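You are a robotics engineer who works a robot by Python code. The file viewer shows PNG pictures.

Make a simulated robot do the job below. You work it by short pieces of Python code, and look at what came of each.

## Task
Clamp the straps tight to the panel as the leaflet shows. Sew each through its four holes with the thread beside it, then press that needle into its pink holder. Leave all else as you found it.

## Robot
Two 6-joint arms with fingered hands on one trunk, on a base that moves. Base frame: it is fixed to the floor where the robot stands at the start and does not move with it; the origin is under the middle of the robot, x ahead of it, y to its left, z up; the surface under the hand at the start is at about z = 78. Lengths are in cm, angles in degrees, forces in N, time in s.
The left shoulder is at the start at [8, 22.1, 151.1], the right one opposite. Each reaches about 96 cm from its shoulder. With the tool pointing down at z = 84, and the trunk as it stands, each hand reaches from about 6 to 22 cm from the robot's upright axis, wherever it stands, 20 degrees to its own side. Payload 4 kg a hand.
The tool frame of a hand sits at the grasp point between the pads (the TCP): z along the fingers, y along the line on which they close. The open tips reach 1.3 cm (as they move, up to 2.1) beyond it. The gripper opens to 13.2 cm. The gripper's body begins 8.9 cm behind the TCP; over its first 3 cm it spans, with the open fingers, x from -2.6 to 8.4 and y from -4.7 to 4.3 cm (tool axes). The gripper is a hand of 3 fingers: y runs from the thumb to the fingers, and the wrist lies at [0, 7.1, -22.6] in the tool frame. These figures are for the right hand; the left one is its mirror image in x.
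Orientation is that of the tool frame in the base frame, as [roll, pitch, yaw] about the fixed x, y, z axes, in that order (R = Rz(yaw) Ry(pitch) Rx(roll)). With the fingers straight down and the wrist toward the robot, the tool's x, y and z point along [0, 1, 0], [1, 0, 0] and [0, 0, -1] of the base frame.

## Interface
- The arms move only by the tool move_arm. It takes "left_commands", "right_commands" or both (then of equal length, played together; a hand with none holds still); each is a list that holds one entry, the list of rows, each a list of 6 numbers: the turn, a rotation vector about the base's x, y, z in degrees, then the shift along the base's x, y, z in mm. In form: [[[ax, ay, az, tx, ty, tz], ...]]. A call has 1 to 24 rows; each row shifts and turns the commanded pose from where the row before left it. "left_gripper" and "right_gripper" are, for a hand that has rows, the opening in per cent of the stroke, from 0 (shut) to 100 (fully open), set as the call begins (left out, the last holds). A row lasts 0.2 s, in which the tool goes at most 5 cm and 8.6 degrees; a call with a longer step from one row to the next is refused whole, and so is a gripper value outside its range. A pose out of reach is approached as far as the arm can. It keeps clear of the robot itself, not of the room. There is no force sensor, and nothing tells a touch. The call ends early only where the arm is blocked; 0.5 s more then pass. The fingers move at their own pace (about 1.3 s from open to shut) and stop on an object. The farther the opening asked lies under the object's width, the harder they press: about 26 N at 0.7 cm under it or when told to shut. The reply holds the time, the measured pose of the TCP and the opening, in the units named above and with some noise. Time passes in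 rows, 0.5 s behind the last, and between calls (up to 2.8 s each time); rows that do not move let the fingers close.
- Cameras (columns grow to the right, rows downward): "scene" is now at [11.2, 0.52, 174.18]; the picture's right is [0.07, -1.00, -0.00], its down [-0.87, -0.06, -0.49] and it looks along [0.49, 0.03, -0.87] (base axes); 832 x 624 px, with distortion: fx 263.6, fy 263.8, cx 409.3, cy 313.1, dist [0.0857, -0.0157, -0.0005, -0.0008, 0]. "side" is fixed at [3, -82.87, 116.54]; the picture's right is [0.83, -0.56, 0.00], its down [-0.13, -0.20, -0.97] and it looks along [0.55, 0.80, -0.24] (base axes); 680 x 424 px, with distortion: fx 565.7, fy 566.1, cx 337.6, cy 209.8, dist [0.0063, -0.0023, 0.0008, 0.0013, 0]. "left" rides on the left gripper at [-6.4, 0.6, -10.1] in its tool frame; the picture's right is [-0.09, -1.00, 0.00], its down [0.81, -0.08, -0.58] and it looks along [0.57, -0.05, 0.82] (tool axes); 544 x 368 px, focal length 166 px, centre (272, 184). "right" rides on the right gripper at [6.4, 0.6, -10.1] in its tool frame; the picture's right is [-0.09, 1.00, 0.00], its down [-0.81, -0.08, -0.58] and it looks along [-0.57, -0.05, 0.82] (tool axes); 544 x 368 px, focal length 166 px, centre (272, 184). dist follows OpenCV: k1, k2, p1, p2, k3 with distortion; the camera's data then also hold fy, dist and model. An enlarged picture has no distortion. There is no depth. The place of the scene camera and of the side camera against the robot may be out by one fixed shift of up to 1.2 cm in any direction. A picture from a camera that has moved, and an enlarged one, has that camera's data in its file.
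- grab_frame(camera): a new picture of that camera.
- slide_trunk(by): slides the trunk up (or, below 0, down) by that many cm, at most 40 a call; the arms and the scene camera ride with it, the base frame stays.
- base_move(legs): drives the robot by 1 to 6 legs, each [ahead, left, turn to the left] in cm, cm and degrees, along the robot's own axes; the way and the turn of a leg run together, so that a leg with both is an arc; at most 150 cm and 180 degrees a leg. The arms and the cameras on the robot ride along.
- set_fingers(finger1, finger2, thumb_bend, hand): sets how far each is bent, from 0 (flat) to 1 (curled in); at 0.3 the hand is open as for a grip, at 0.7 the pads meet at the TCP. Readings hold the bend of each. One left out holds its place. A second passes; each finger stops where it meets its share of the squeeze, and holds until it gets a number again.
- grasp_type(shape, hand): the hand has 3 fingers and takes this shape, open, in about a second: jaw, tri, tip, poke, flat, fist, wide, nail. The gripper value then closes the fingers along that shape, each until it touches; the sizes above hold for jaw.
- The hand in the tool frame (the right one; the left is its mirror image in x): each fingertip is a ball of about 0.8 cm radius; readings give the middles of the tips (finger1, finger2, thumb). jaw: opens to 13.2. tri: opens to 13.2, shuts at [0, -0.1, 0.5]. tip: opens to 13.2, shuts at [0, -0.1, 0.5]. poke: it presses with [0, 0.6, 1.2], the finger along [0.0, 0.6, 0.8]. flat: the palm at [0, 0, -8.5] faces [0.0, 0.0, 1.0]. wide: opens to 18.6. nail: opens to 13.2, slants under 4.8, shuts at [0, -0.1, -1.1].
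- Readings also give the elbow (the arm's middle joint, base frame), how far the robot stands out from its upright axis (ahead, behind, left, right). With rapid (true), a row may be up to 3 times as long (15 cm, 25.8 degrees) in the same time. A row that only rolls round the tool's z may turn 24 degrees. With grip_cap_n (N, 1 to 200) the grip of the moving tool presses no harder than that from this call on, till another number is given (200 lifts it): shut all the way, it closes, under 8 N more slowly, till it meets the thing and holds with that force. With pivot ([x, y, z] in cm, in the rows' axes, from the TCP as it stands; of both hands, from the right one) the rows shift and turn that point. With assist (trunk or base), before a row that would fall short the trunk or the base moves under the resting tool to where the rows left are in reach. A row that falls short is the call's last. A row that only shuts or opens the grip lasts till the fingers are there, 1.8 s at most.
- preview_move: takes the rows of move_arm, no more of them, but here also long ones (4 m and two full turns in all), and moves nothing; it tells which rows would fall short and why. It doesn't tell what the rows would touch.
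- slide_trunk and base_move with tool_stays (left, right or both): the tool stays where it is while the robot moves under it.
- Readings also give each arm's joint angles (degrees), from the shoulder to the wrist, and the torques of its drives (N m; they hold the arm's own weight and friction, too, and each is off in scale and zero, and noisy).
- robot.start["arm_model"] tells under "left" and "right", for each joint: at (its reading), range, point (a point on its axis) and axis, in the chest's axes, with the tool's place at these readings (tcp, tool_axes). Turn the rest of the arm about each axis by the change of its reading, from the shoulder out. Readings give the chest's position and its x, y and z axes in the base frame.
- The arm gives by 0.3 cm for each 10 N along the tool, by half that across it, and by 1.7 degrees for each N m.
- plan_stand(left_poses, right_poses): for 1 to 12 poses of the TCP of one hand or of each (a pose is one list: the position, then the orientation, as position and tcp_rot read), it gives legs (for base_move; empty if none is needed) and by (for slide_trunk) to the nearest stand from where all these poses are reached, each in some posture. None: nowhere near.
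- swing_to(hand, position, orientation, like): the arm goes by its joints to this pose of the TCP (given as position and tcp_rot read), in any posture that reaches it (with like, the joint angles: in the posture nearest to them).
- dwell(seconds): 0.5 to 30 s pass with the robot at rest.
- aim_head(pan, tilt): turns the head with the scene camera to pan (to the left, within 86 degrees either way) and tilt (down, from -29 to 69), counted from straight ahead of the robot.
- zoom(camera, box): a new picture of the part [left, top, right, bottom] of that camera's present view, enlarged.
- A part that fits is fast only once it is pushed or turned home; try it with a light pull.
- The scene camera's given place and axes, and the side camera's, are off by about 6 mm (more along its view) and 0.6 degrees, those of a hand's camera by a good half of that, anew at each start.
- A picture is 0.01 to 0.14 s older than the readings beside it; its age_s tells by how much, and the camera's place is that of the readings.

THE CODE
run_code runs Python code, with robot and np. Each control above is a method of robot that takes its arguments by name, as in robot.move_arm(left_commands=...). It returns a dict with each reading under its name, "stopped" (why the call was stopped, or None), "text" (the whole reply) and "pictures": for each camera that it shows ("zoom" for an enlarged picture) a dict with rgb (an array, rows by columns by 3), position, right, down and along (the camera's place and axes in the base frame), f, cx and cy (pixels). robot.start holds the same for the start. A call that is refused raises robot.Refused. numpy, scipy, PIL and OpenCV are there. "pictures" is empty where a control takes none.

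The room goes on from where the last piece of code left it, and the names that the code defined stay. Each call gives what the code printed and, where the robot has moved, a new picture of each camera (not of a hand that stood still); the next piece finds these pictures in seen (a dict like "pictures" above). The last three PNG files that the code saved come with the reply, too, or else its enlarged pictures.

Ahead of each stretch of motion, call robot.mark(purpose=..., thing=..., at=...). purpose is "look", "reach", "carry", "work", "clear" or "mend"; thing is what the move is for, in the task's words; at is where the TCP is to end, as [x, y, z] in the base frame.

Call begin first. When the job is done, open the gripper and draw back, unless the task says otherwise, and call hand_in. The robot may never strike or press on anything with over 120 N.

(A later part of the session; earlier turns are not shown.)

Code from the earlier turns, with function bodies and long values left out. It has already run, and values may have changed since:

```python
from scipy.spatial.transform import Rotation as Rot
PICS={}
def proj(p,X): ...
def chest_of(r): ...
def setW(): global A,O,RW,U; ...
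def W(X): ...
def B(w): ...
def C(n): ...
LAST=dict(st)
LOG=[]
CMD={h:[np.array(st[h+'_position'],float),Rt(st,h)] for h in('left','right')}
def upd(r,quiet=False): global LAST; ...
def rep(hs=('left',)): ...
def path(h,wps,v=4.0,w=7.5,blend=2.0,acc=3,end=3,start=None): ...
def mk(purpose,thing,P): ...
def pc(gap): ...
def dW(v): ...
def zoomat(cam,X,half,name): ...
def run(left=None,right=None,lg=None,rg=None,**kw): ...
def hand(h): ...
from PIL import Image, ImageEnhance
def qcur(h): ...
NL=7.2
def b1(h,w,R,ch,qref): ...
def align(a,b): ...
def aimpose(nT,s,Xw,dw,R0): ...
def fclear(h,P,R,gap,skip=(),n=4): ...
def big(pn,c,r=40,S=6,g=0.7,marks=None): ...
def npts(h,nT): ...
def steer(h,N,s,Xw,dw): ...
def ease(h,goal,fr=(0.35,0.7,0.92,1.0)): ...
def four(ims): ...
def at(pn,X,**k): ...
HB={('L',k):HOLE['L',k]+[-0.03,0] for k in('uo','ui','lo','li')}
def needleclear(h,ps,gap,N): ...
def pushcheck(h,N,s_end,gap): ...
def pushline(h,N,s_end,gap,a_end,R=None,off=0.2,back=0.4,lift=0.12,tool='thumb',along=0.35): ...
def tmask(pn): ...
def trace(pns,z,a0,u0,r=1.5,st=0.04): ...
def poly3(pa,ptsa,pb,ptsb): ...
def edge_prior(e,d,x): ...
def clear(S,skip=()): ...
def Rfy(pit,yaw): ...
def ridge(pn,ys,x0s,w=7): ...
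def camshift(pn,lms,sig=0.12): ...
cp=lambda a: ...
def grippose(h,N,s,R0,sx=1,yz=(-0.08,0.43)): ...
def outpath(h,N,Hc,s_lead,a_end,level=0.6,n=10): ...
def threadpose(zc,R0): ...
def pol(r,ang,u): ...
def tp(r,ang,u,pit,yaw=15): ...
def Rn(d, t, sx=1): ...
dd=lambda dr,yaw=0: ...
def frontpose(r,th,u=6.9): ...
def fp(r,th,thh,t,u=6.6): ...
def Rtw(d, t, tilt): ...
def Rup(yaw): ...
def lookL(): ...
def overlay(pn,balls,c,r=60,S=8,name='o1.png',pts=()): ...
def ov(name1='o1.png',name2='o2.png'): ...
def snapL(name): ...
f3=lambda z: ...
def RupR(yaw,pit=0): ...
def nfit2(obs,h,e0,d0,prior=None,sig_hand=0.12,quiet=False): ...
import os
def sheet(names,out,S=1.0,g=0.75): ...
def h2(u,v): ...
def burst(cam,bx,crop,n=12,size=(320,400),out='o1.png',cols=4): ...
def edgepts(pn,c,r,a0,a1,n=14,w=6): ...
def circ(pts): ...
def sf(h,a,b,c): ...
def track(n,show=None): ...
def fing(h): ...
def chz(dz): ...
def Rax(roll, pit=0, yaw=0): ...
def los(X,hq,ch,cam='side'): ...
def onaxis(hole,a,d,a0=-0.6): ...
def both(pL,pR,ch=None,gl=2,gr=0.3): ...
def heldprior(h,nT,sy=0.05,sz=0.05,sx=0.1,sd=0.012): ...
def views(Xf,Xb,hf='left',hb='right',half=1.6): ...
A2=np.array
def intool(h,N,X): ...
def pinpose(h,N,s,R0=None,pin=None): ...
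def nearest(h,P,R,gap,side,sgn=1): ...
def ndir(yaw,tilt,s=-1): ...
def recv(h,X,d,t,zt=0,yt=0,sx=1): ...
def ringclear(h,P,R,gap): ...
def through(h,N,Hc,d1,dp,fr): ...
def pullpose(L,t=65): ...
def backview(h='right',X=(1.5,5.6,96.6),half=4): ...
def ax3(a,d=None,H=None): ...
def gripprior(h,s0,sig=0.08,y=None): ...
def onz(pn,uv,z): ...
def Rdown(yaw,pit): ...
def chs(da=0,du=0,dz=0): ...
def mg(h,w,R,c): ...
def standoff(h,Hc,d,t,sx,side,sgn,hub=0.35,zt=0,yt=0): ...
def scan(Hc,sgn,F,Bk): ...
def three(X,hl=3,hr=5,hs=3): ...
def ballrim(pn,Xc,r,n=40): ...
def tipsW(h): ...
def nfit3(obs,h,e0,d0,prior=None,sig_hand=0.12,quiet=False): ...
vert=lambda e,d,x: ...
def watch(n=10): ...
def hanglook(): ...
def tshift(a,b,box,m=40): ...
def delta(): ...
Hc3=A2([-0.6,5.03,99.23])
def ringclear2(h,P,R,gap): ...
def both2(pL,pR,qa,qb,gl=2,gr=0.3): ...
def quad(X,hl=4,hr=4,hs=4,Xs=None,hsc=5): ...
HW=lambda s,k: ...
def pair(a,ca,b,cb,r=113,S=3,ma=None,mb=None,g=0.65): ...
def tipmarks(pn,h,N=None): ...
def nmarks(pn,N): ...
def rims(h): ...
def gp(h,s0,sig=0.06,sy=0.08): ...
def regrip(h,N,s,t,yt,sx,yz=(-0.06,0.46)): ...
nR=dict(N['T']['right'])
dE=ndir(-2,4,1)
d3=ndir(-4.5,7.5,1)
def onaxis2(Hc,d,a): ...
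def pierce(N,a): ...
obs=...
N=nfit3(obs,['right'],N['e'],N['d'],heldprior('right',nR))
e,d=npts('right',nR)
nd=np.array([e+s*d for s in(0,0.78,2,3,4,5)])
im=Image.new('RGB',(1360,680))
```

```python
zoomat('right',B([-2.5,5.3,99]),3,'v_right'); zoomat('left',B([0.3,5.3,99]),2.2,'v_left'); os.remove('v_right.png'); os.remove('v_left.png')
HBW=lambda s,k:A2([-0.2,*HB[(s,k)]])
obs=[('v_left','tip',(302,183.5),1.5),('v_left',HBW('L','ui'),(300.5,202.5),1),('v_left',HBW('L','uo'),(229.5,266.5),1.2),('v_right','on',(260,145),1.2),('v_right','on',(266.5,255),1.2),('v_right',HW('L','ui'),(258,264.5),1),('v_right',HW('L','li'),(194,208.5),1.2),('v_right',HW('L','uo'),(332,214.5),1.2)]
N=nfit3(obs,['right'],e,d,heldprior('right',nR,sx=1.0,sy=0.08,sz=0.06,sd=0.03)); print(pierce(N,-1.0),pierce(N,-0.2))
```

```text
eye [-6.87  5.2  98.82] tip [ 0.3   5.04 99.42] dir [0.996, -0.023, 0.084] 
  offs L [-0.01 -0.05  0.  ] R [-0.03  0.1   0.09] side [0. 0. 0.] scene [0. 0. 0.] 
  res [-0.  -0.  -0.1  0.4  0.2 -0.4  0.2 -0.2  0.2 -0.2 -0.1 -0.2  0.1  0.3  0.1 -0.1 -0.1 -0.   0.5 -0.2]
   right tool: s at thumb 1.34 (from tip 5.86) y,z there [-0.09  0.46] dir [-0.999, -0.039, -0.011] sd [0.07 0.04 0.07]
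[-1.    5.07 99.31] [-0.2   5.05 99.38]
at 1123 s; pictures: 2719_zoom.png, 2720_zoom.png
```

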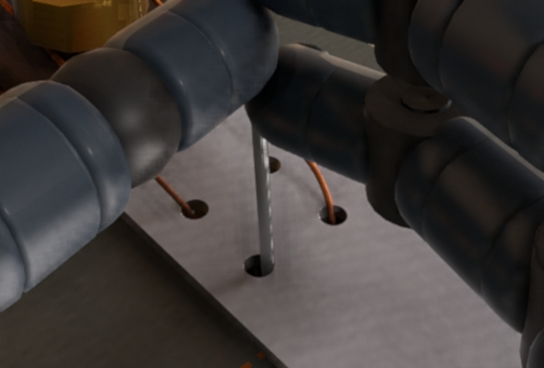

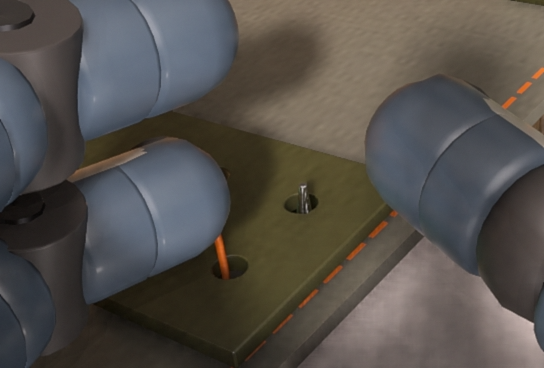

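```python
nR=dict(N['T']['right']); dM=ndir(-3.5,6,1)
s0=(Hc3[0]-W(N['e'])[0])/(N['d']@A); dp=s0-1.34-2.62; print(s0,dp)
pR=through('right',N,Hc3,dM,dp,[0.04,0.12,0.22,0.33,0.45,0.57,0.69,0.8,0.9,0.97,1.0])
Pn,Rn_=recv('left',Hc3+2.6*d3,d3,52,0,4,-1); Pn=Pn+dW([-0.05,0.12,0.09])
pL=[tuple(CMD['left'])]*4+path('left',[(Pn,Rn_)],v=0.6,acc=2,end=3)
print(nearest('right',*pR[-1],0,-1),nearest('left',Pn,Rn_,1.6,1),ringclear2('right',*pR[-1],0),ringclear2('left',Pn,Rn_,1.6),len(pL))
mk('work','left needle',pR[-1][0]); run(left=pL,right=pR); rep(('left','right')); fing('right')
def fb_views(Xb,Xf,hb='left',hf='right',half=2.8):
    zoomat(hf,B(Xf),half,'v_'+hf); zoomat(hb,B(Xb),half,'v_'+hb); os.remove('v_right.png'); os.remove('v_left.png'); pair('v_left',(272,184),'v_right',(272,184))
fb_views([1.3,5,99.4],[-2,5.1,99.1])
```

```text
6.293881808659831 2.3338818086598314
(0.25, 'hub') (0.45, 'hub') [(0.17, 'hub'), (0.58, 'palm')] [(0.5, 'thumb'), (7.32, 'thumb')] 9
left t 1125.4 W [ 2.01  5.37 99.76] meas-cmd [ 0.07  0.01 -0.07] [ 0.2  0.2 -0.2] gap 1.58 q [   5.   31.   53.   90. -102.   74.]
right t 1125.4 W [-3.15  4.85 99.27] meas-cmd [ 0.2   0.08 -0.05] [-0.  -0.2  0.2] gap 0.0 q [ -20.   20.   92.   -1. -104.  -69.]
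right t 1125.4 [[1.21, 0.58, 0.48], [-1.21, 0.54, 0.48], [0.0, -0.67, 0.28]] D 1.23
at 1126 s; pictures: scene, right, left, side, o2.png
```

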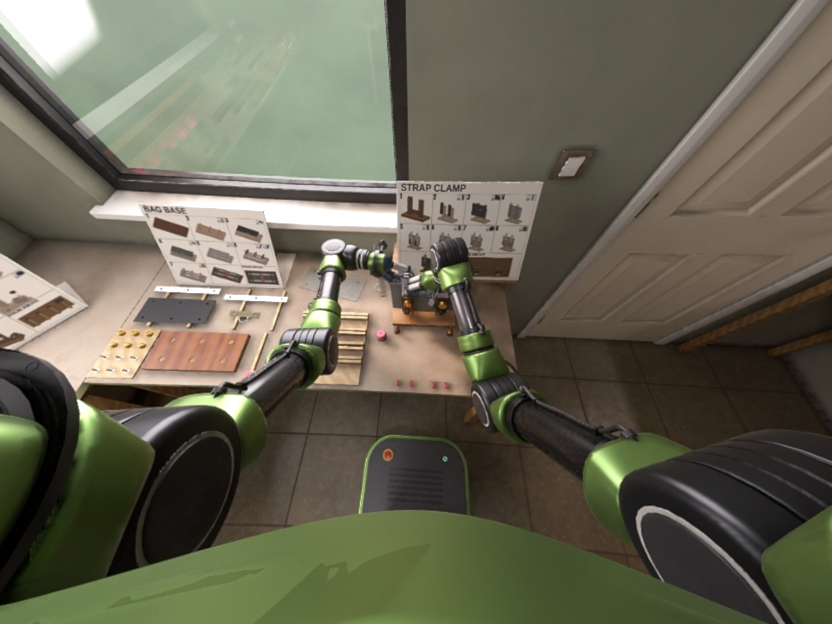

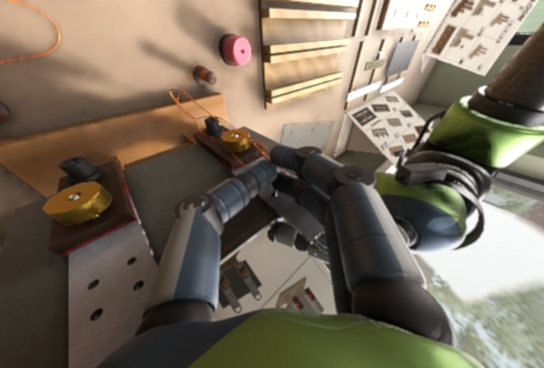

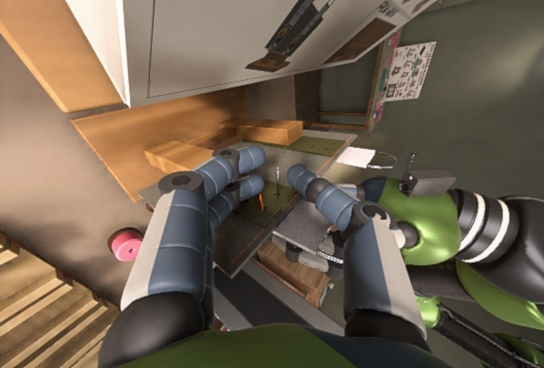

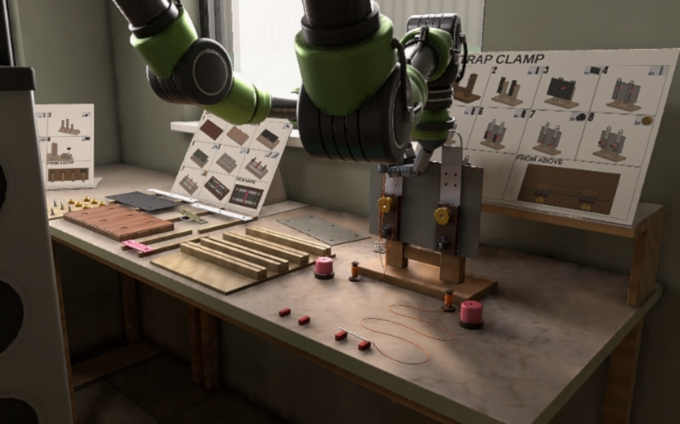

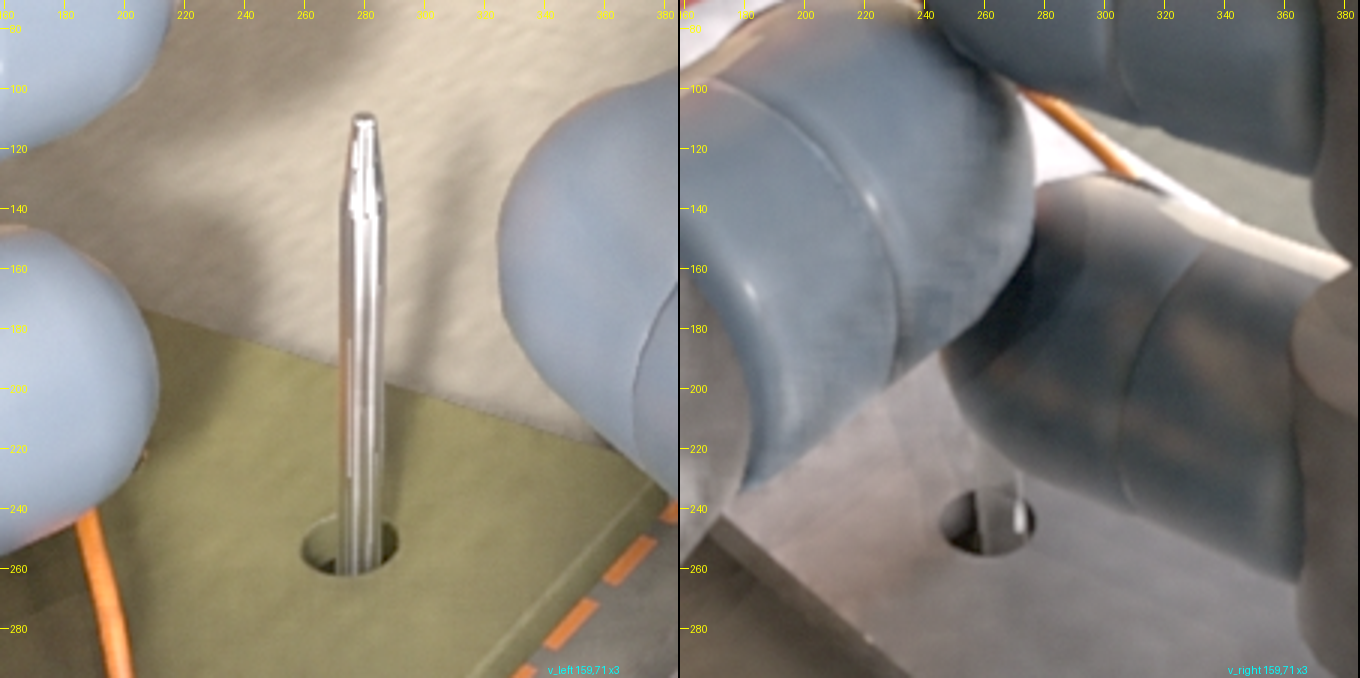

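```python
e,d=npts('right',nR)
obs=[('v_left','tip',(280,108.5),1.5),('v_left','on',(278.5,235),1.2),('v_left',HBW('L','ui'),(275,252),1),('v_right','on',(265,235),1.2),('v_right',HW('L','ui'),(260.5,244.5),1)]
N=nfit3(obs,['right','left'],e,d,heldprior('right',nR,sx=0.3,sy=0.06,sz=0.05,sd=0.015)); print(pierce(N,-1.0),pierce(N,-0.2))
def real(h,N): P,R=hand(h); return P+N['off'][h],R
print(nearest('right',*real('right',N),-0.4,-1),nearest('left',*real('left',N),1.6,1),nearest('left',*real('left',N),0,1))
```

```text
eye [-4.59  5.23 98.85] tip [ 2.55  4.81 99.63] dir [0.992, -0.058, 0.108] 
  offs L [-0.02 -0.    0.03] R [-0.11  0.13  0.1 ] side [0. 0. 0.] scene [0. 0. 0.] 
  res [ 0.4 -0.   0.4  0.1  0.  -0.4  0.2 -0.1  0.   1.2 -0.3 -0.   0.3  0.4]
   right tool: s at thumb 1.34 (from tip 5.86) y,z there [-0.03  0.44] dir [-0.999, -0.035, -0.005] sd [0.07 0.04 0.05]
   left tool: s at thumb 6.60 (from tip 0.60) y,z there [-0.15  0.53] dir [-0.995, 0.099, -0.006] sd [0.07 0.02 0.11]
[-1.    5.02 99.24] [-0.2   4.98 99.33]
(0.21, 'hub') (0.5, 'hub') (0.33, 'hub')
at 1126 s; pictures: none, as the robot has not moved
```

```python
pR=through('right',N,Hc3,d3,0.30,[0.3,0.6,0.85,1.0])
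tipN=Hc3+d3*((2.55+0.6)/0.992+0.30)
Nn={'e':B(tipN-NL*d3),'d':dW(d3),'off':N['off']}
Pg,Rg=regrip('left',Nn,NL-1.27,52,5,-1); dc=CMD['left'][0]-real('left',N)[0]; dcR=CMD['right'][0]-real('right',N)[0]
print(nearest('left',Pg-dc,Rg,0,1),nearest('right',pR[-1][0]-dcR,pR[-1][1],-0.4,-1),ringclear2('left',Pg-dc,Rg,1.6),W(Pg))
run(left=ease('left',(Pg,Rg)),right=pR); rep(('left','right')); fing('right')
fb_views([1.3,5,99.4],[-2,5.1,99.1])
```

```text
(-0.03, 'hub') (-0.07, 'hub') [(0.06, 'thumb'), (7.13, 'thumb')] [ 1.54  5.26 99.81]
left t 1127.9 W [ 1.59  5.2  99.66] meas-cmd [ 0.04 -0.07 -0.15] [ 0.1  0.2 -0.3] gap 1.58 q [   5.   30.   54.   90. -103.   73.]
right t 1127.9 W [-2.9   4.92 99.27] meas-cmd [0.16 0.08 0.03] [-0.1  0.1  0.2] gap 0.0 q [ -20.   20.   92.   -2. -103.  -68.]
right t 1127.9 [[1.21, 0.58, 0.48], [-1.21, 0.54, 0.48], [0.0, -0.67, 0.28]] D 1.23
at 1128 s; pictures: scene, right, left, side, o2.png
```

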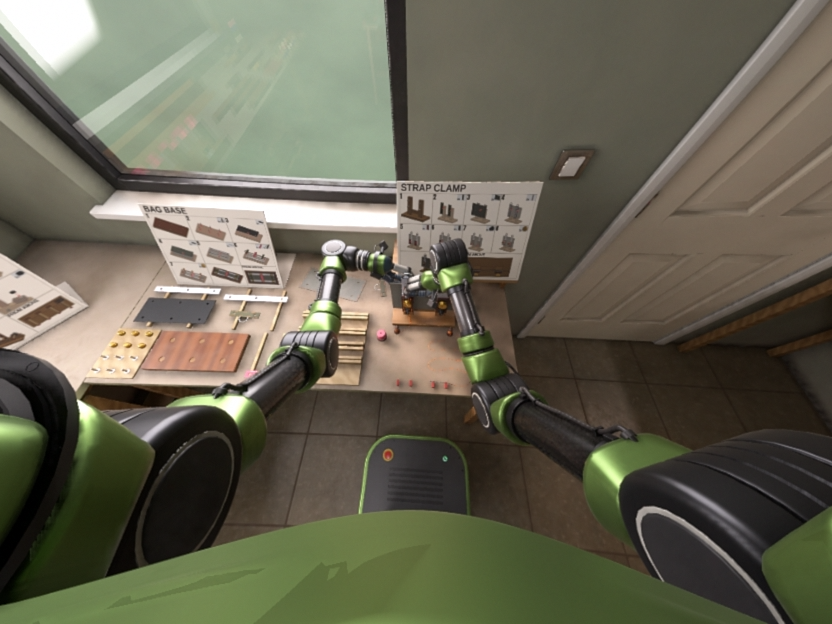

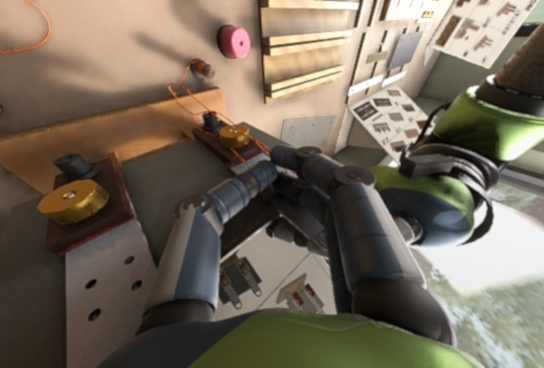

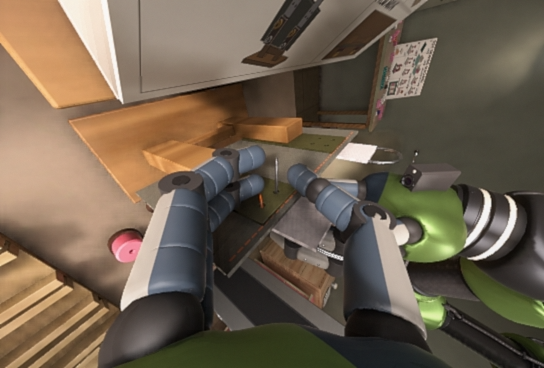

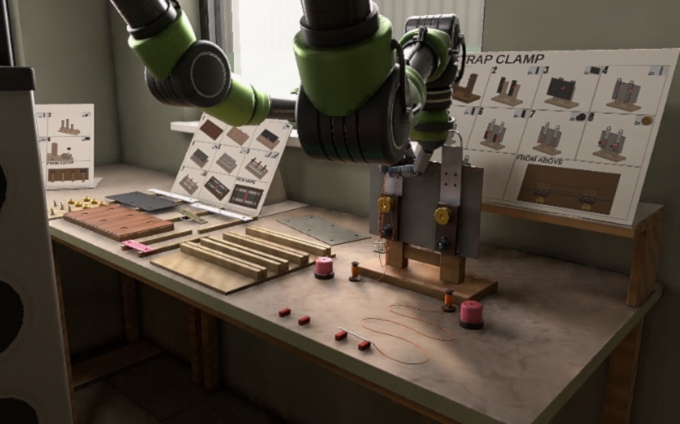

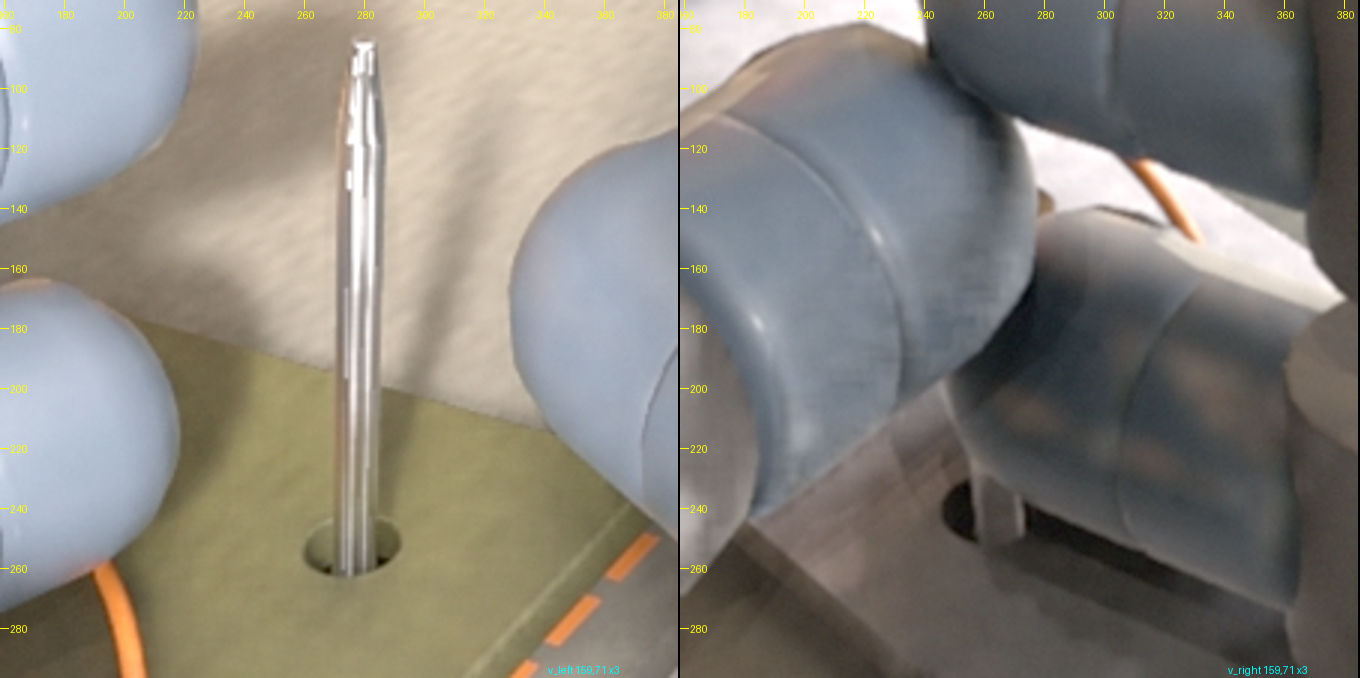

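```python
e,d=npts('right',nR)
def offp(h,m,s=0.05):
    k=5 if h=='left' else 8
    return lambda e,d,x:list((RW.T@x[k:k+3]-m)/s)
def allp(*ps): return lambda e,d,x:[v for p in ps for v in p(e,d,x)]
obs=[('v_left','tip',(279.5,84),1.5),('v_left','on',(277,235),1.2),('v_left',HBW('L','ui'),(276,252.5),1),('v_right','on',(264.5,240),1.2),('v_right',HW('L','ui'),(261.5,242),1.5)]
N=nfit3(obs,['right','left'],e,d,allp(heldprior('right',nR,sx=0.15,sy=0.06,sz=0.05,sd=0.015),offp('left',[0,-0.04,-0.01]))); print(pierce(N,-1.0),pierce(N,-0.2))
print(nearest('right',*real('right',N),-0.4,-1),nearest('left',*real('left',N),1.6,1),nearest('left',*real('left',N),0,1))
```

```text
eye [-4.25  5.3  98.76] tip [ 2.87  4.73 99.66] dir [0.989, -0.08, 0.125] 
  offs L [-0.04 -0.02  0.03] R [-0.1   0.1   0.12] side [0. 0. 0.] scene [0. 0. 0.] 
  res [ 0.3  0.   0.4  0.3  0.4 -0.3  0.2 -0.2 -0.2  0.9 -0.4 -0.   0.2  0.3 -0.9  0.3  0.7]
   right tool: s at thumb 1.31 (from tip 5.89) y,z there [-0.04  0.43] dir [-0.999, -0.037, -0.006] sd [0.06 0.03 0.05]
   left tool: s at thumb 5.86 (from tip 1.34) y,z there [-0.04  0.44] dir [-0.996, 0.092, 0.004] sd [0.04 0.02 0.06]
[-1.    5.04 99.17] [-0.2   4.98 99.27]
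(-0.08, 'hub') (0.13, 'hub') (-0.05, 'hub')
at 1128 s; pictures: none, as the robot has not moved
```

```python
run(left=[tuple(CMD['left'])],lg=0,grip_cap_n=5); upd(robot.dwell(seconds=0.5)); fing('left'); fing('right'); nL=dict(N['T']['left'])
fb_views([1.3,5,99.4],[-2,5.1,99.1])
Hb=A2([-0.2,4.95,99.25]); ch=chest_of(LAST)
def pullposeL(Hb,dP,L,roll):
    R=align(CMD['left'][1]@nL['dT'],dW(dP))@CMD['left'][1]; R=Rot.from_rotvec(dW(dP)*np.radians(roll)).as_matrix()@R
    return aimpose(nL,0,Hb+dP*L,dP,R)
for yaw,tilt in((55,25),(65,25),(75,25),(65,40)):
    dP=ndir(yaw,tilt,1)
    for roll in(0,30,60,90):
        P,R=pullposeL(Hb,dP,34,roll); print(yaw,tilt,roll,W(P).round(1),(RW.T@R)[:,2].round(2),b1('left',W(P),R,ch,qcur('left')),fclear('left',P,R,0,n=1))
```

```text
left t 1133.5 [[-1.29, 0.33, 0.39], [1.17, 0.35, 0.44], [0.04, -0.34, 0.29]] D 0.68
right t 1133.5 [[1.14, 0.51, 0.46], [-1.21, 0.54, 0.48], [0.08, -0.63, 0.18]] D 1.16
55 25 0 [ 20.1  34.8 116.2] [ 0.85 -0.42 -0.3 ] (43, [26, 37, 58, 106, -72, 58]) [(2.8, 'wall', 'fing')]
55 25 30 [ 20.2  34.6 116.4] [ 0.72 -0.11 -0.69] (53, [20, 36, 78, 63, -62, 95]) [(3.2, 'wall', 'fing')]
55 25 60 [ 20.3  34.5 116.5] [ 0.39  0.24 -0.89] (43, [11, 45, 74, 25, -72, 120]) [(2.1, 'wall', 'thumb')]
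55 25 90 [ 20.5  34.3 116.5] [-0.04  0.52 -0.85] (38, [3, 63, 42, -4, -77, 133]) [(-1.0, 'wall', 'cam')]
65 25 0 [ 14.7  37.8 116.2] [ 0.92 -0.3  -0.25] (49, [29, 25, 75, 108, -66, 60]) [(8.4, 'wall', 'fing')]
65 25 30 [ 14.7  37.7 116.4] [ 0.76 -0.02 -0.65] (54, [23, 26, 93, 61, -59, 101]) [(8.6, 'wall', 'thumb')]
65 25 60 [ 14.9  37.6 116.5] [ 0.4   0.27 -0.88] (41, [14, 36, 90, 21, -74, 127]) [(7.2, 'wall', 'thumb')]
65 25 90 [ 15.1  37.5 116.5] [-0.07  0.49 -0.87] (29, [6, 52, 65, -4, -86, 138]) [(4.4, 'wall', 'palm')]
75 25 0 [  8.7  39.9 116.1] [ 0.97 -0.17 -0.18] (54, [32, 14, 89, 110, -60, 58]) [(14.5, 'wall', 'fing')]
75 25 30 [  8.8  39.8 116.3] [ 0.8   0.08 -0.6 ] (41, [26, 15, 106, 58, -53, 105]) [(14.5, 'wall', 'thumb')]
75 25 60 [  8.9  39.7 116.5] [ 0.41  0.31 -0.86] (39, [16, 27, 104, 18, -74, 133]) [(12.9, 'wall', 'thumb')]
75 25 90 [  9.1  39.7 116.5] [-0.09  0.46 -0.89] (24, [9, 43, 83, -6, -91, 143]) [(10.1, 'wall', 'palm')]
65 40 0 [ 12.3  32.8 124.9] [ 0.93 -0.36 -0.07] (44, [27, 23, 88, 108, -71, 55]) [(10.7, 'wall', 'fing')]
65 40 30 [ 12.3  32.7 125. ] [ 0.9  -0.   -0.44] (39, [20, 21, 108, 63, -59, 92]) [(11.1, 'wall', 'fing')]
65 40 60 [ 12.4  32.5 125.2] [ 0.62  0.36 -0.7 ] (38, [8, 30, 109, 18, -73, 121]) [(10.8, 'wall', 'thumb')]
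65 40 90 [ 12.6  32.4 125.2] [ 0.18  0.62 -0.76] (26, [-1, 44, 92, -13, -89, 133]) [(8.2, 'wall', 'thumb')]
at 1134 s; pictures: scene, left, side, o2.png
```

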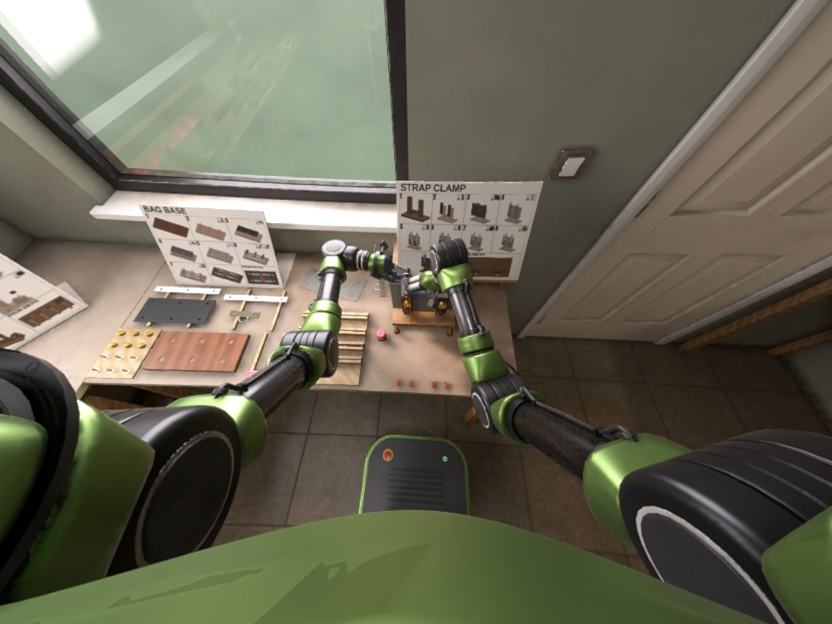

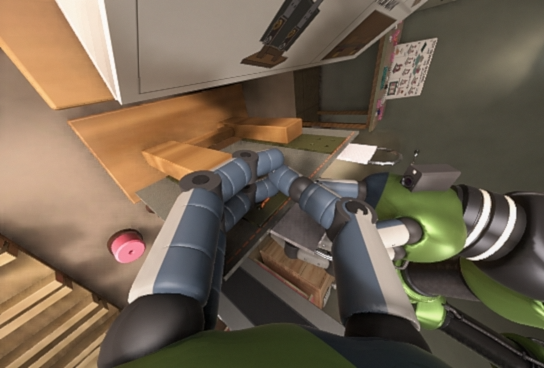

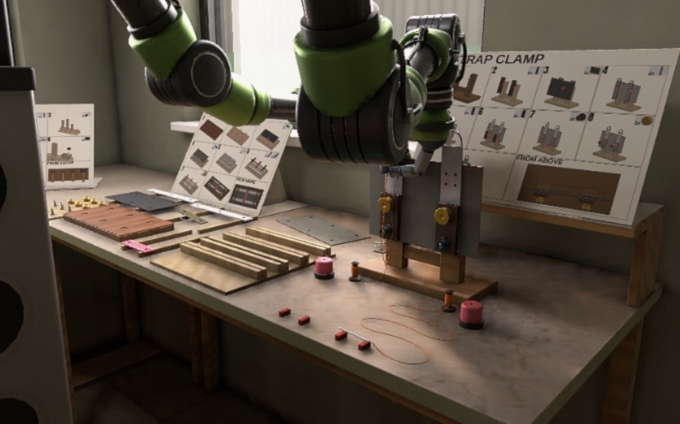

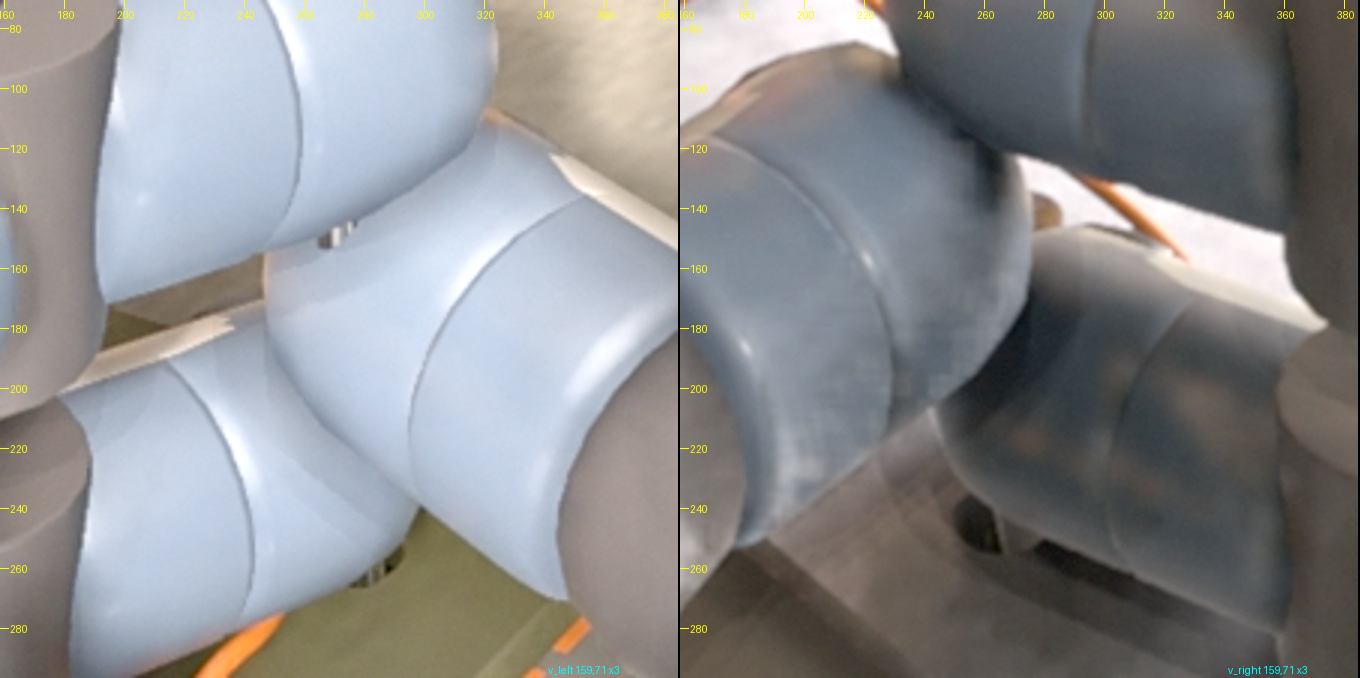

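```python
print(LAST['left_bend'],LAST['left_joint torques'],LAST['right_joint torques'],LOG[-3]['left_joint torques'],LOG[-3]['right_joint torques']); rep(('left','right')); print(LOG[-2]['t'],LOG[-2]['left_fingertips'])
mk('mend','left needle',CMD['left'][0])
run(left=[tuple(CMD['left'])],lg=pc(1.6)); fing('left'); fing('right'); rep(('left','right'))
fb_views([1.3,5,99.4],[-2,5.1,99.1])
```

```text
[0.72, 0.72, 0.72] [5.08, 15.73, 0.69, 7.78, 0.65, -0.45, 0.04] [-0.51, 17.8, 0.51, 7.91, 0.48, 0.7, 0.12] [4.3, 16.28, 0.61, 8.17, 0.87, -0.01, -0.11] [0.74, 16.98, 0.64, 7.52, 0.04, 0.14, -0.03]
left t 1133.5 W [ 1.7   5.14 99.79] meas-cmd [ 0.16 -0.13 -0.02] [ 0.3  0.2 -0.3] gap 0.0 q [   5.   30.   54.   90. -103.   73.]
right t 1133.5 W [-2.92  4.77 99.28] meas-cmd [ 0.14 -0.07  0.04] [-0.1  0.1  0.2] gap 0.0 q [ -20.   19.   92.   -2. -103.  -68.]
1132.9 [[-1.11, 0.5, 0.31], [1.17, 0.35, 0.44], [0.07, -0.48, 0.32]]
left t 1135.4 [[-1.24, 1.62, 0.56], [1.27, 1.57, 0.5], [0.08, -1.7, 0.4]] D 3.29
right t 1135.4 [[1.14, 0.51, 0.46], [-1.21, 0.54, 0.48], [0.04, -0.48, 0.21]] D 1.00
left t 1135.4 W [ 1.55  5.13 99.73] meas-cmd [ 0.01 -0.13 -0.08] [ 0.2  0.2 -0.1] gap 1.56 q [   5.   30.   54.   90. -103.   73.]
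right t 1135.4 W [-2.94  4.96 99.25] meas-cmd [0.11 0.12 0.01] [-0.1  0.1  0.2] gap 0.0 q [ -20.   20.   92.   -2. -103.  -68.]
at 1136 s; pictures: scene, left, side, o2.png
```

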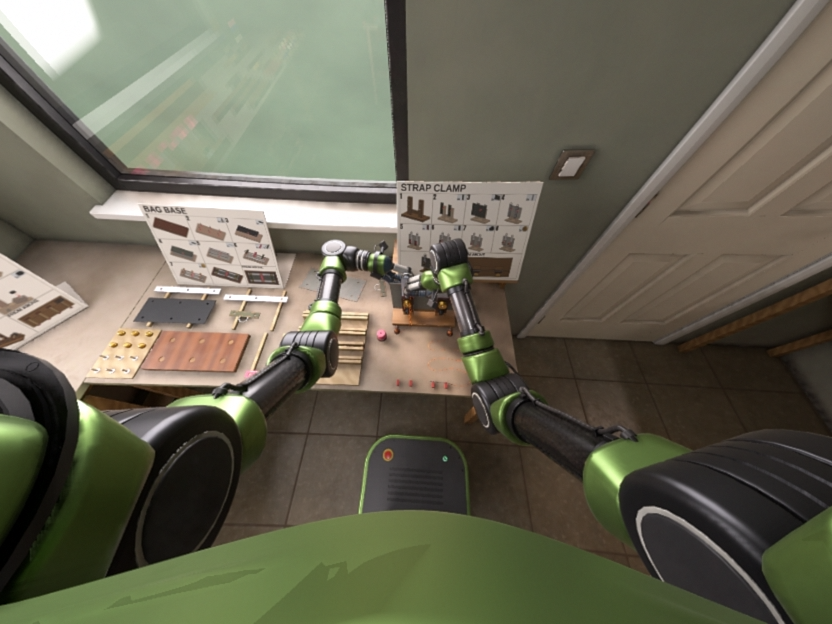

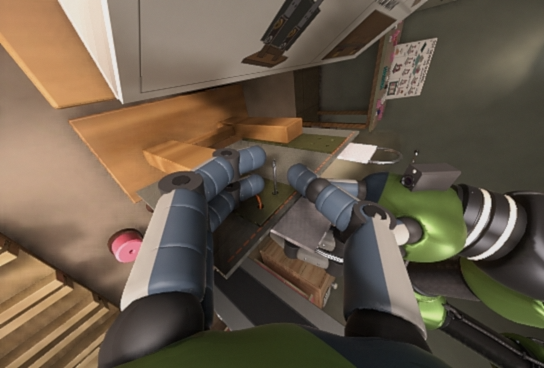

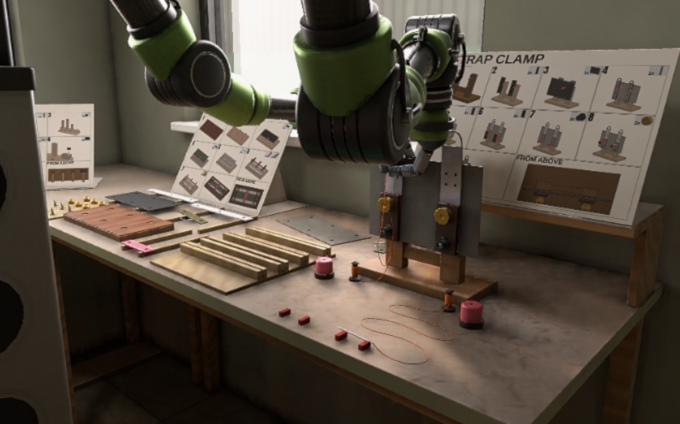

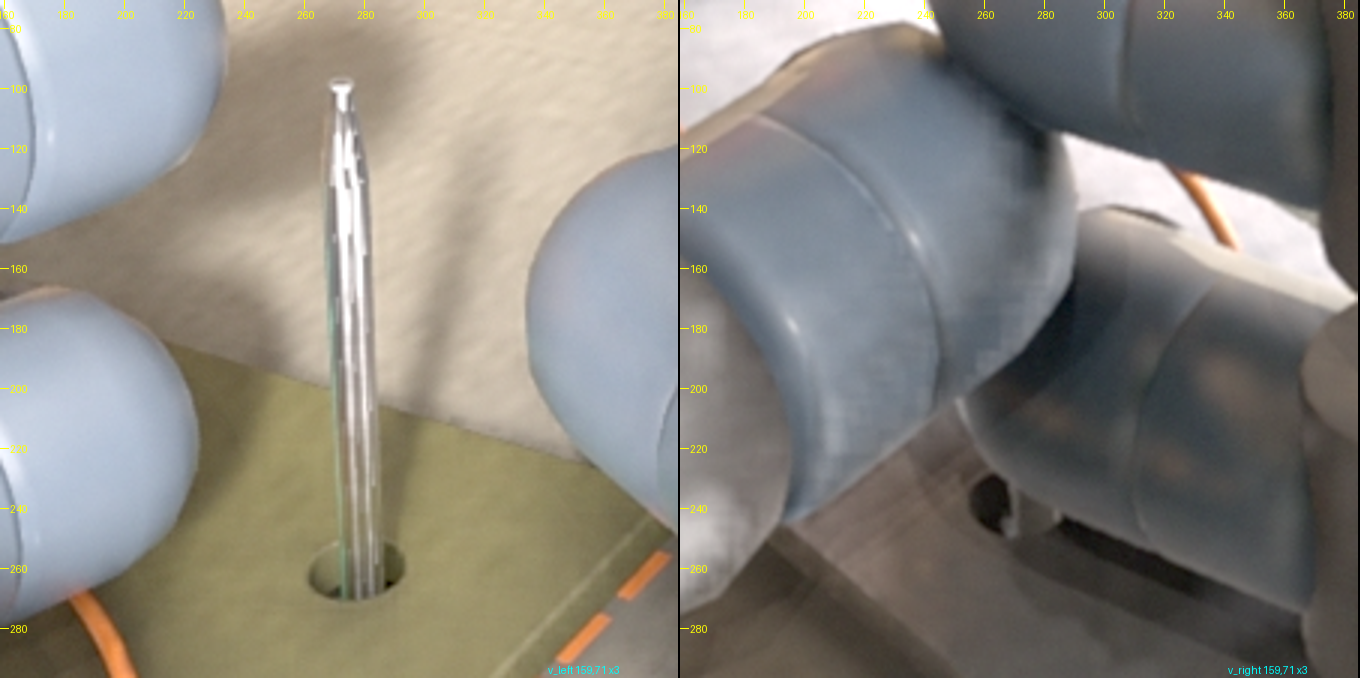

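```python
e,d=npts('right',nR); keepL,keepR=PICS['v_left'],PICS['v_right']; PICS['k_left']=keepL; PICS['k_right']=keepR
zoomat('side',e+d,2,'v_side'); zoomat('right',e+d*1.5,2.6,'v_right'); os.remove('v_side.png'); os.remove('v_right.png')
nd=np.array([e+s*d for s in(0,0.78,2,3,4,5)])
im=Image.new('RGB',(1360,680)); im.paste(at('v_side',e+1.3*d,r=56,S=6,marks=[nd]),(0,0)); im.paste(at('v_right',e+1.5*d,r=170,S=2,marks=[nd]),(680,0)); im.save('o2.png')
```

```text
at 1138 s; pictures: o2.png
```

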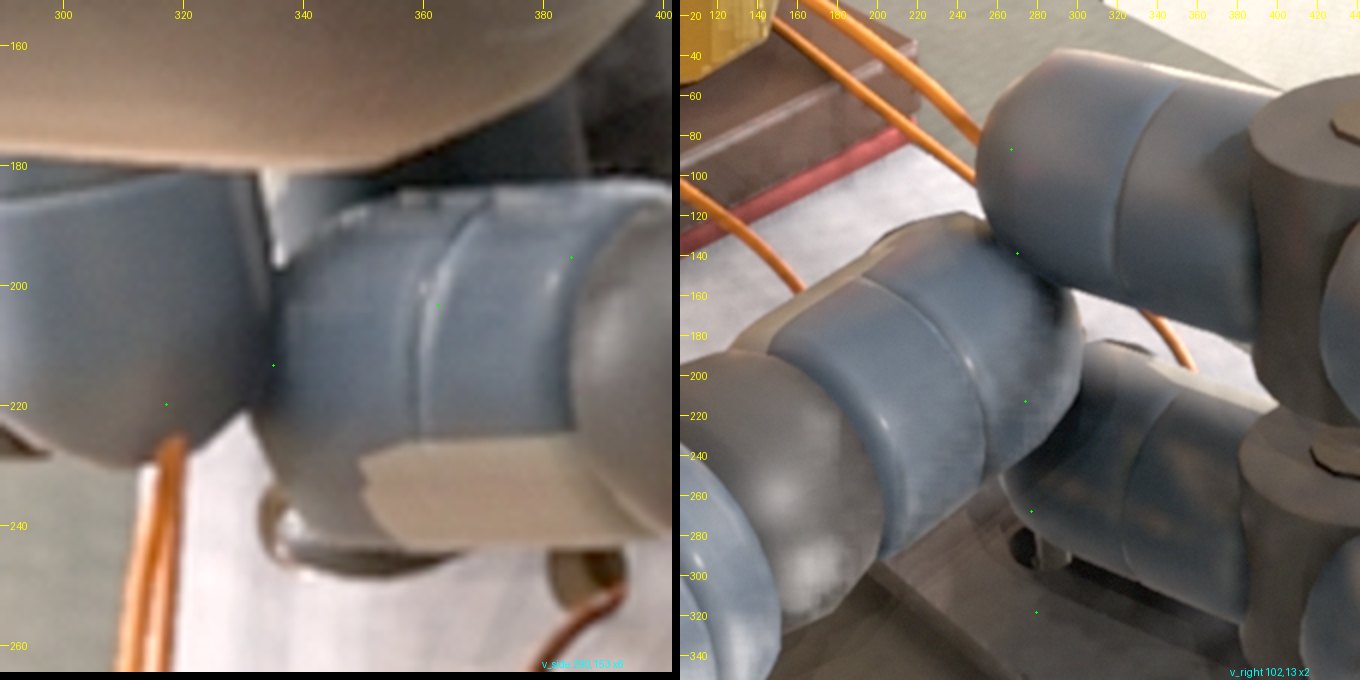

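```python
obs=[('k_left','tip',(272,96.5),1.5),('k_left','on',(278,245),1.2),('k_left','on',(274,140),1.2),('k_left',HBW('L','ui'),(277.5,260.5),1),('k_right','on',(276.5,242),1.5),('k_right',HW('L','ui'),(270.5,238.5),1.5)]
inhole=lambda Hc,s=0.06:(lambda e,d,x:list(((W(e)+(RW.T@d)*(Hc[0]-W(e)[0])/(d@A))-Hc)[1:]/s))
N=nfit3(obs,['right','left'],e,d,allp(heldprior('right',nR,sx=0.1,sy=0.12,sz=0.1,sd=0.08),offp('left',[0,-0.04,-0.01]),offp('right',[-0.08,0.12,0.1]),inhole(Hc3,0.08))); print(pierce(N,-1.0),pierce(N,-0.2))
big('k_left',(275,120),r=34,S=10).save('o1.png'); 
```

```text
eye [-4.27  5.18 98.91] tip [ 2.89  4.92 99.65] dir [0.994, -0.035, 0.104] 
  offs L [ 0.04 -0.07 -0.02] R [-0.04  0.01  0.05] side [0. 0. 0.] scene [0. 0. 0.] 
  res [ 0.3  0.   0.4  0.1  0.3 -0.5 -0.4 -0.9  0.4 -0.2  1.  -0.6  0.   0.3  0.6  0.9 -0.6 -0.2  0.7 -2.3 -1.   0.2  0.8]
   right tool: s at thumb 1.32 (from tip 5.88) y,z there [0.01 0.35] dir [-0.999, -0.018, 0.041] sd [0.08 0.09 0.05]
   left tool: s at thumb 5.91 (from tip 1.29) y,z there [0.1  0.25] dir [-0.991, 0.134, -0.018] sd [0.09 0.02 0.12]
[-1.    5.06 99.25] [-0.2   5.03 99.33]
at 1138 s; pictures: o1.png
```

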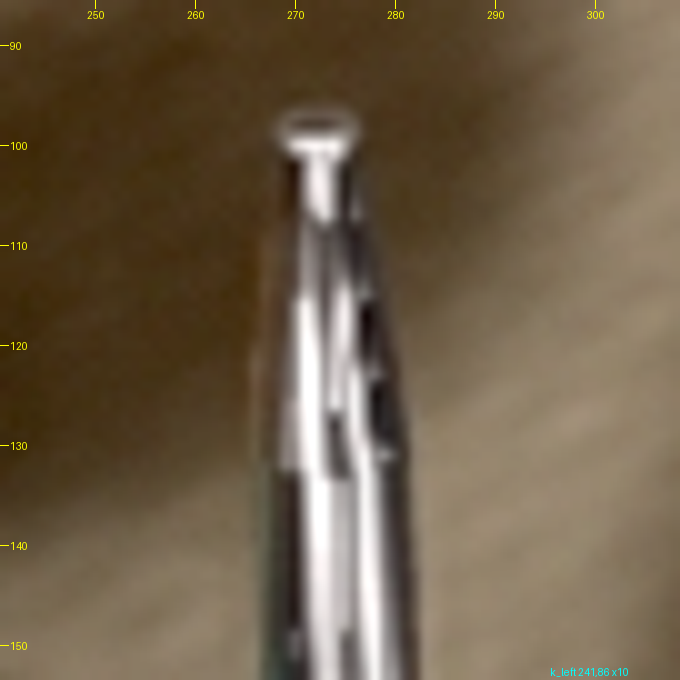

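```python
Xt=N['e']+6.3*N['d']
zoomat('right',Xt,2,'v_right'); zoomat('scene',Xt,2,'v_scene'); os.remove('v_right.png'); os.remove('v_scene.png')
im=Image.new('RGB',(1360,680)); im.paste(at('v_right',Xt,r=113,S=3,g=0.5,marks=nmarks('v_right',N)+tipmarks('v_right','left',N)),(0,0)); im.paste(at('v_scene',Xt,r=56,S=6,marks=nmarks('v_scene',N)),(680,0)); im.save('o2.png')
```

```text
at 1138 s; pictures: o2.png
```

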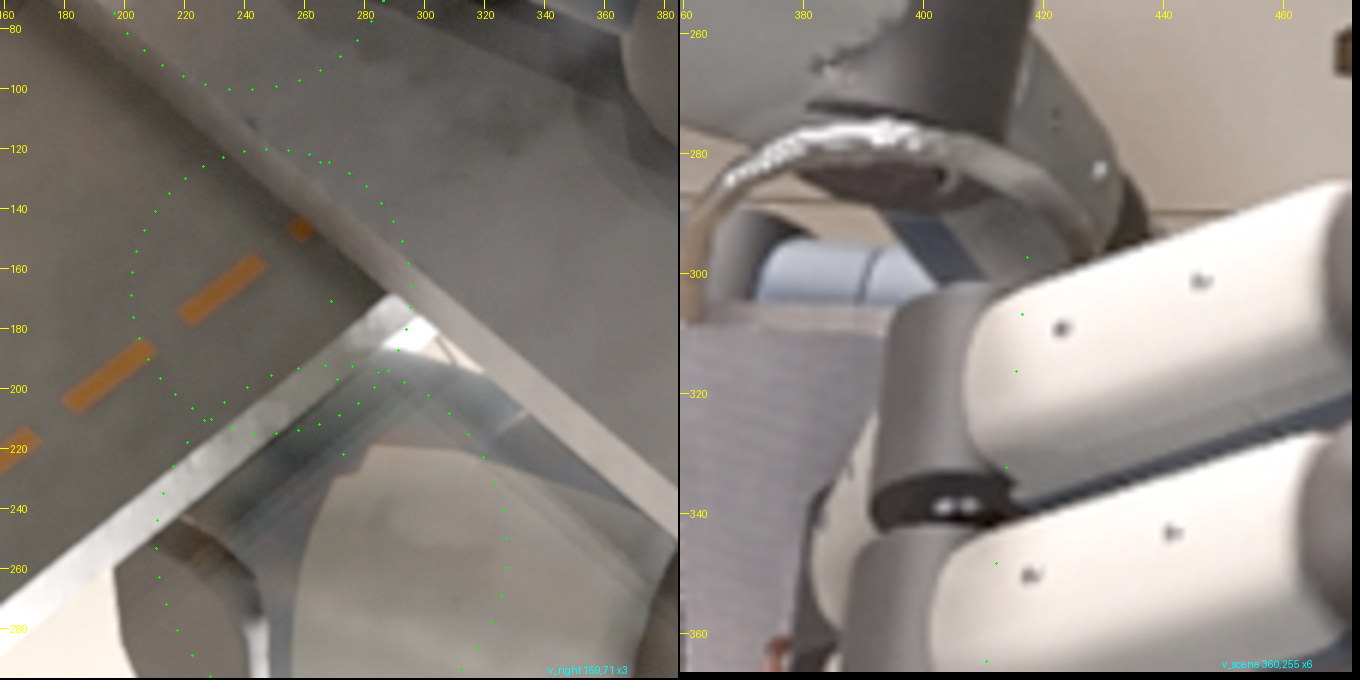

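```python
P,R=real('left',N)
for g in(1.6,3,4,4.5,5): print(g,ringclear2('left',P,R,g),nearest('left',P,R,g,1),fclear('left',P,R,g,skip=('sL','gL','pan'),n=1),proj(C('v_right'),P+R@[0,-g/2-0.9,0.4]-N['off']['right']))
print(proj(C('v_right'),N['e']+NL*N['d']-N['off']['right']))
```

```text
1.6 [(0.09, 'thumb'), (6.98, 'thumb')] (0.15, 'hub') [(2.2, 'postL', 'hub')] [269.82 252.75]
3 [(-0.07, 'thumb'), (6.51, 'thumb')] (0.35, 'hub') [(1.7, 'postL', 'hub')] [274.62 291.23]
4 [(-0.21, 'thumb'), (6.19, 'thumb')] (0.48, 'fing') [(1.5, 'postL', 'hub')] [278.34 320.99]
4.5 [(-0.26, 'thumb'), (6.04, 'thumb')] (0.54, 'fing') [(1.4, 'postL', 'hub')] [280.29 336.65]
5 [(-0.28, 'thumb'), (5.88, 'thumb')] (0.6, 'fing') [(1.3, 'postL', 'fing')] [282.31 352.87]
[272.93 221.86]
at 1138 s; pictures: none, as the robot has not moved
```

```python
run(left=[tuple(CMD['left'])],lg=pc(3.3)); rep(('left',)); fing('left')
zoomat('right',Xt,2,'v_right'); zoomat('left',B([1.3,5,99.4]),2.8,'v_left'); os.remove('v_right.png'); os.remove('v_left.png')
im=Image.new('RGB',(1360,680)); im.paste(big('v_left',(272,184),r=113,S=3),(0,0)); im.paste(big('v_right',(275,235),r=56,S=6,g=0.5,marks=nmarks('v_right',N)+tipmarks('v_right','left',N)),(680,0)); im.save('o2.png')
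```

```text
left t 1139.1 W [ 1.59  5.13 99.71] meas-cmd [ 0.05 -0.13 -0.1 ] [ 0.3  0.3 -0.2] gap 3.38 q [   5.   30.   54.   90. -103.   73.]
left t 1139.1 [[-1.23, 2.5, 0.64], [1.19, 2.53, 0.51], [-0.04, -2.75, 0.45]] D 5.26
at 1140 s; pictures: scene, left, side, o2.png
```

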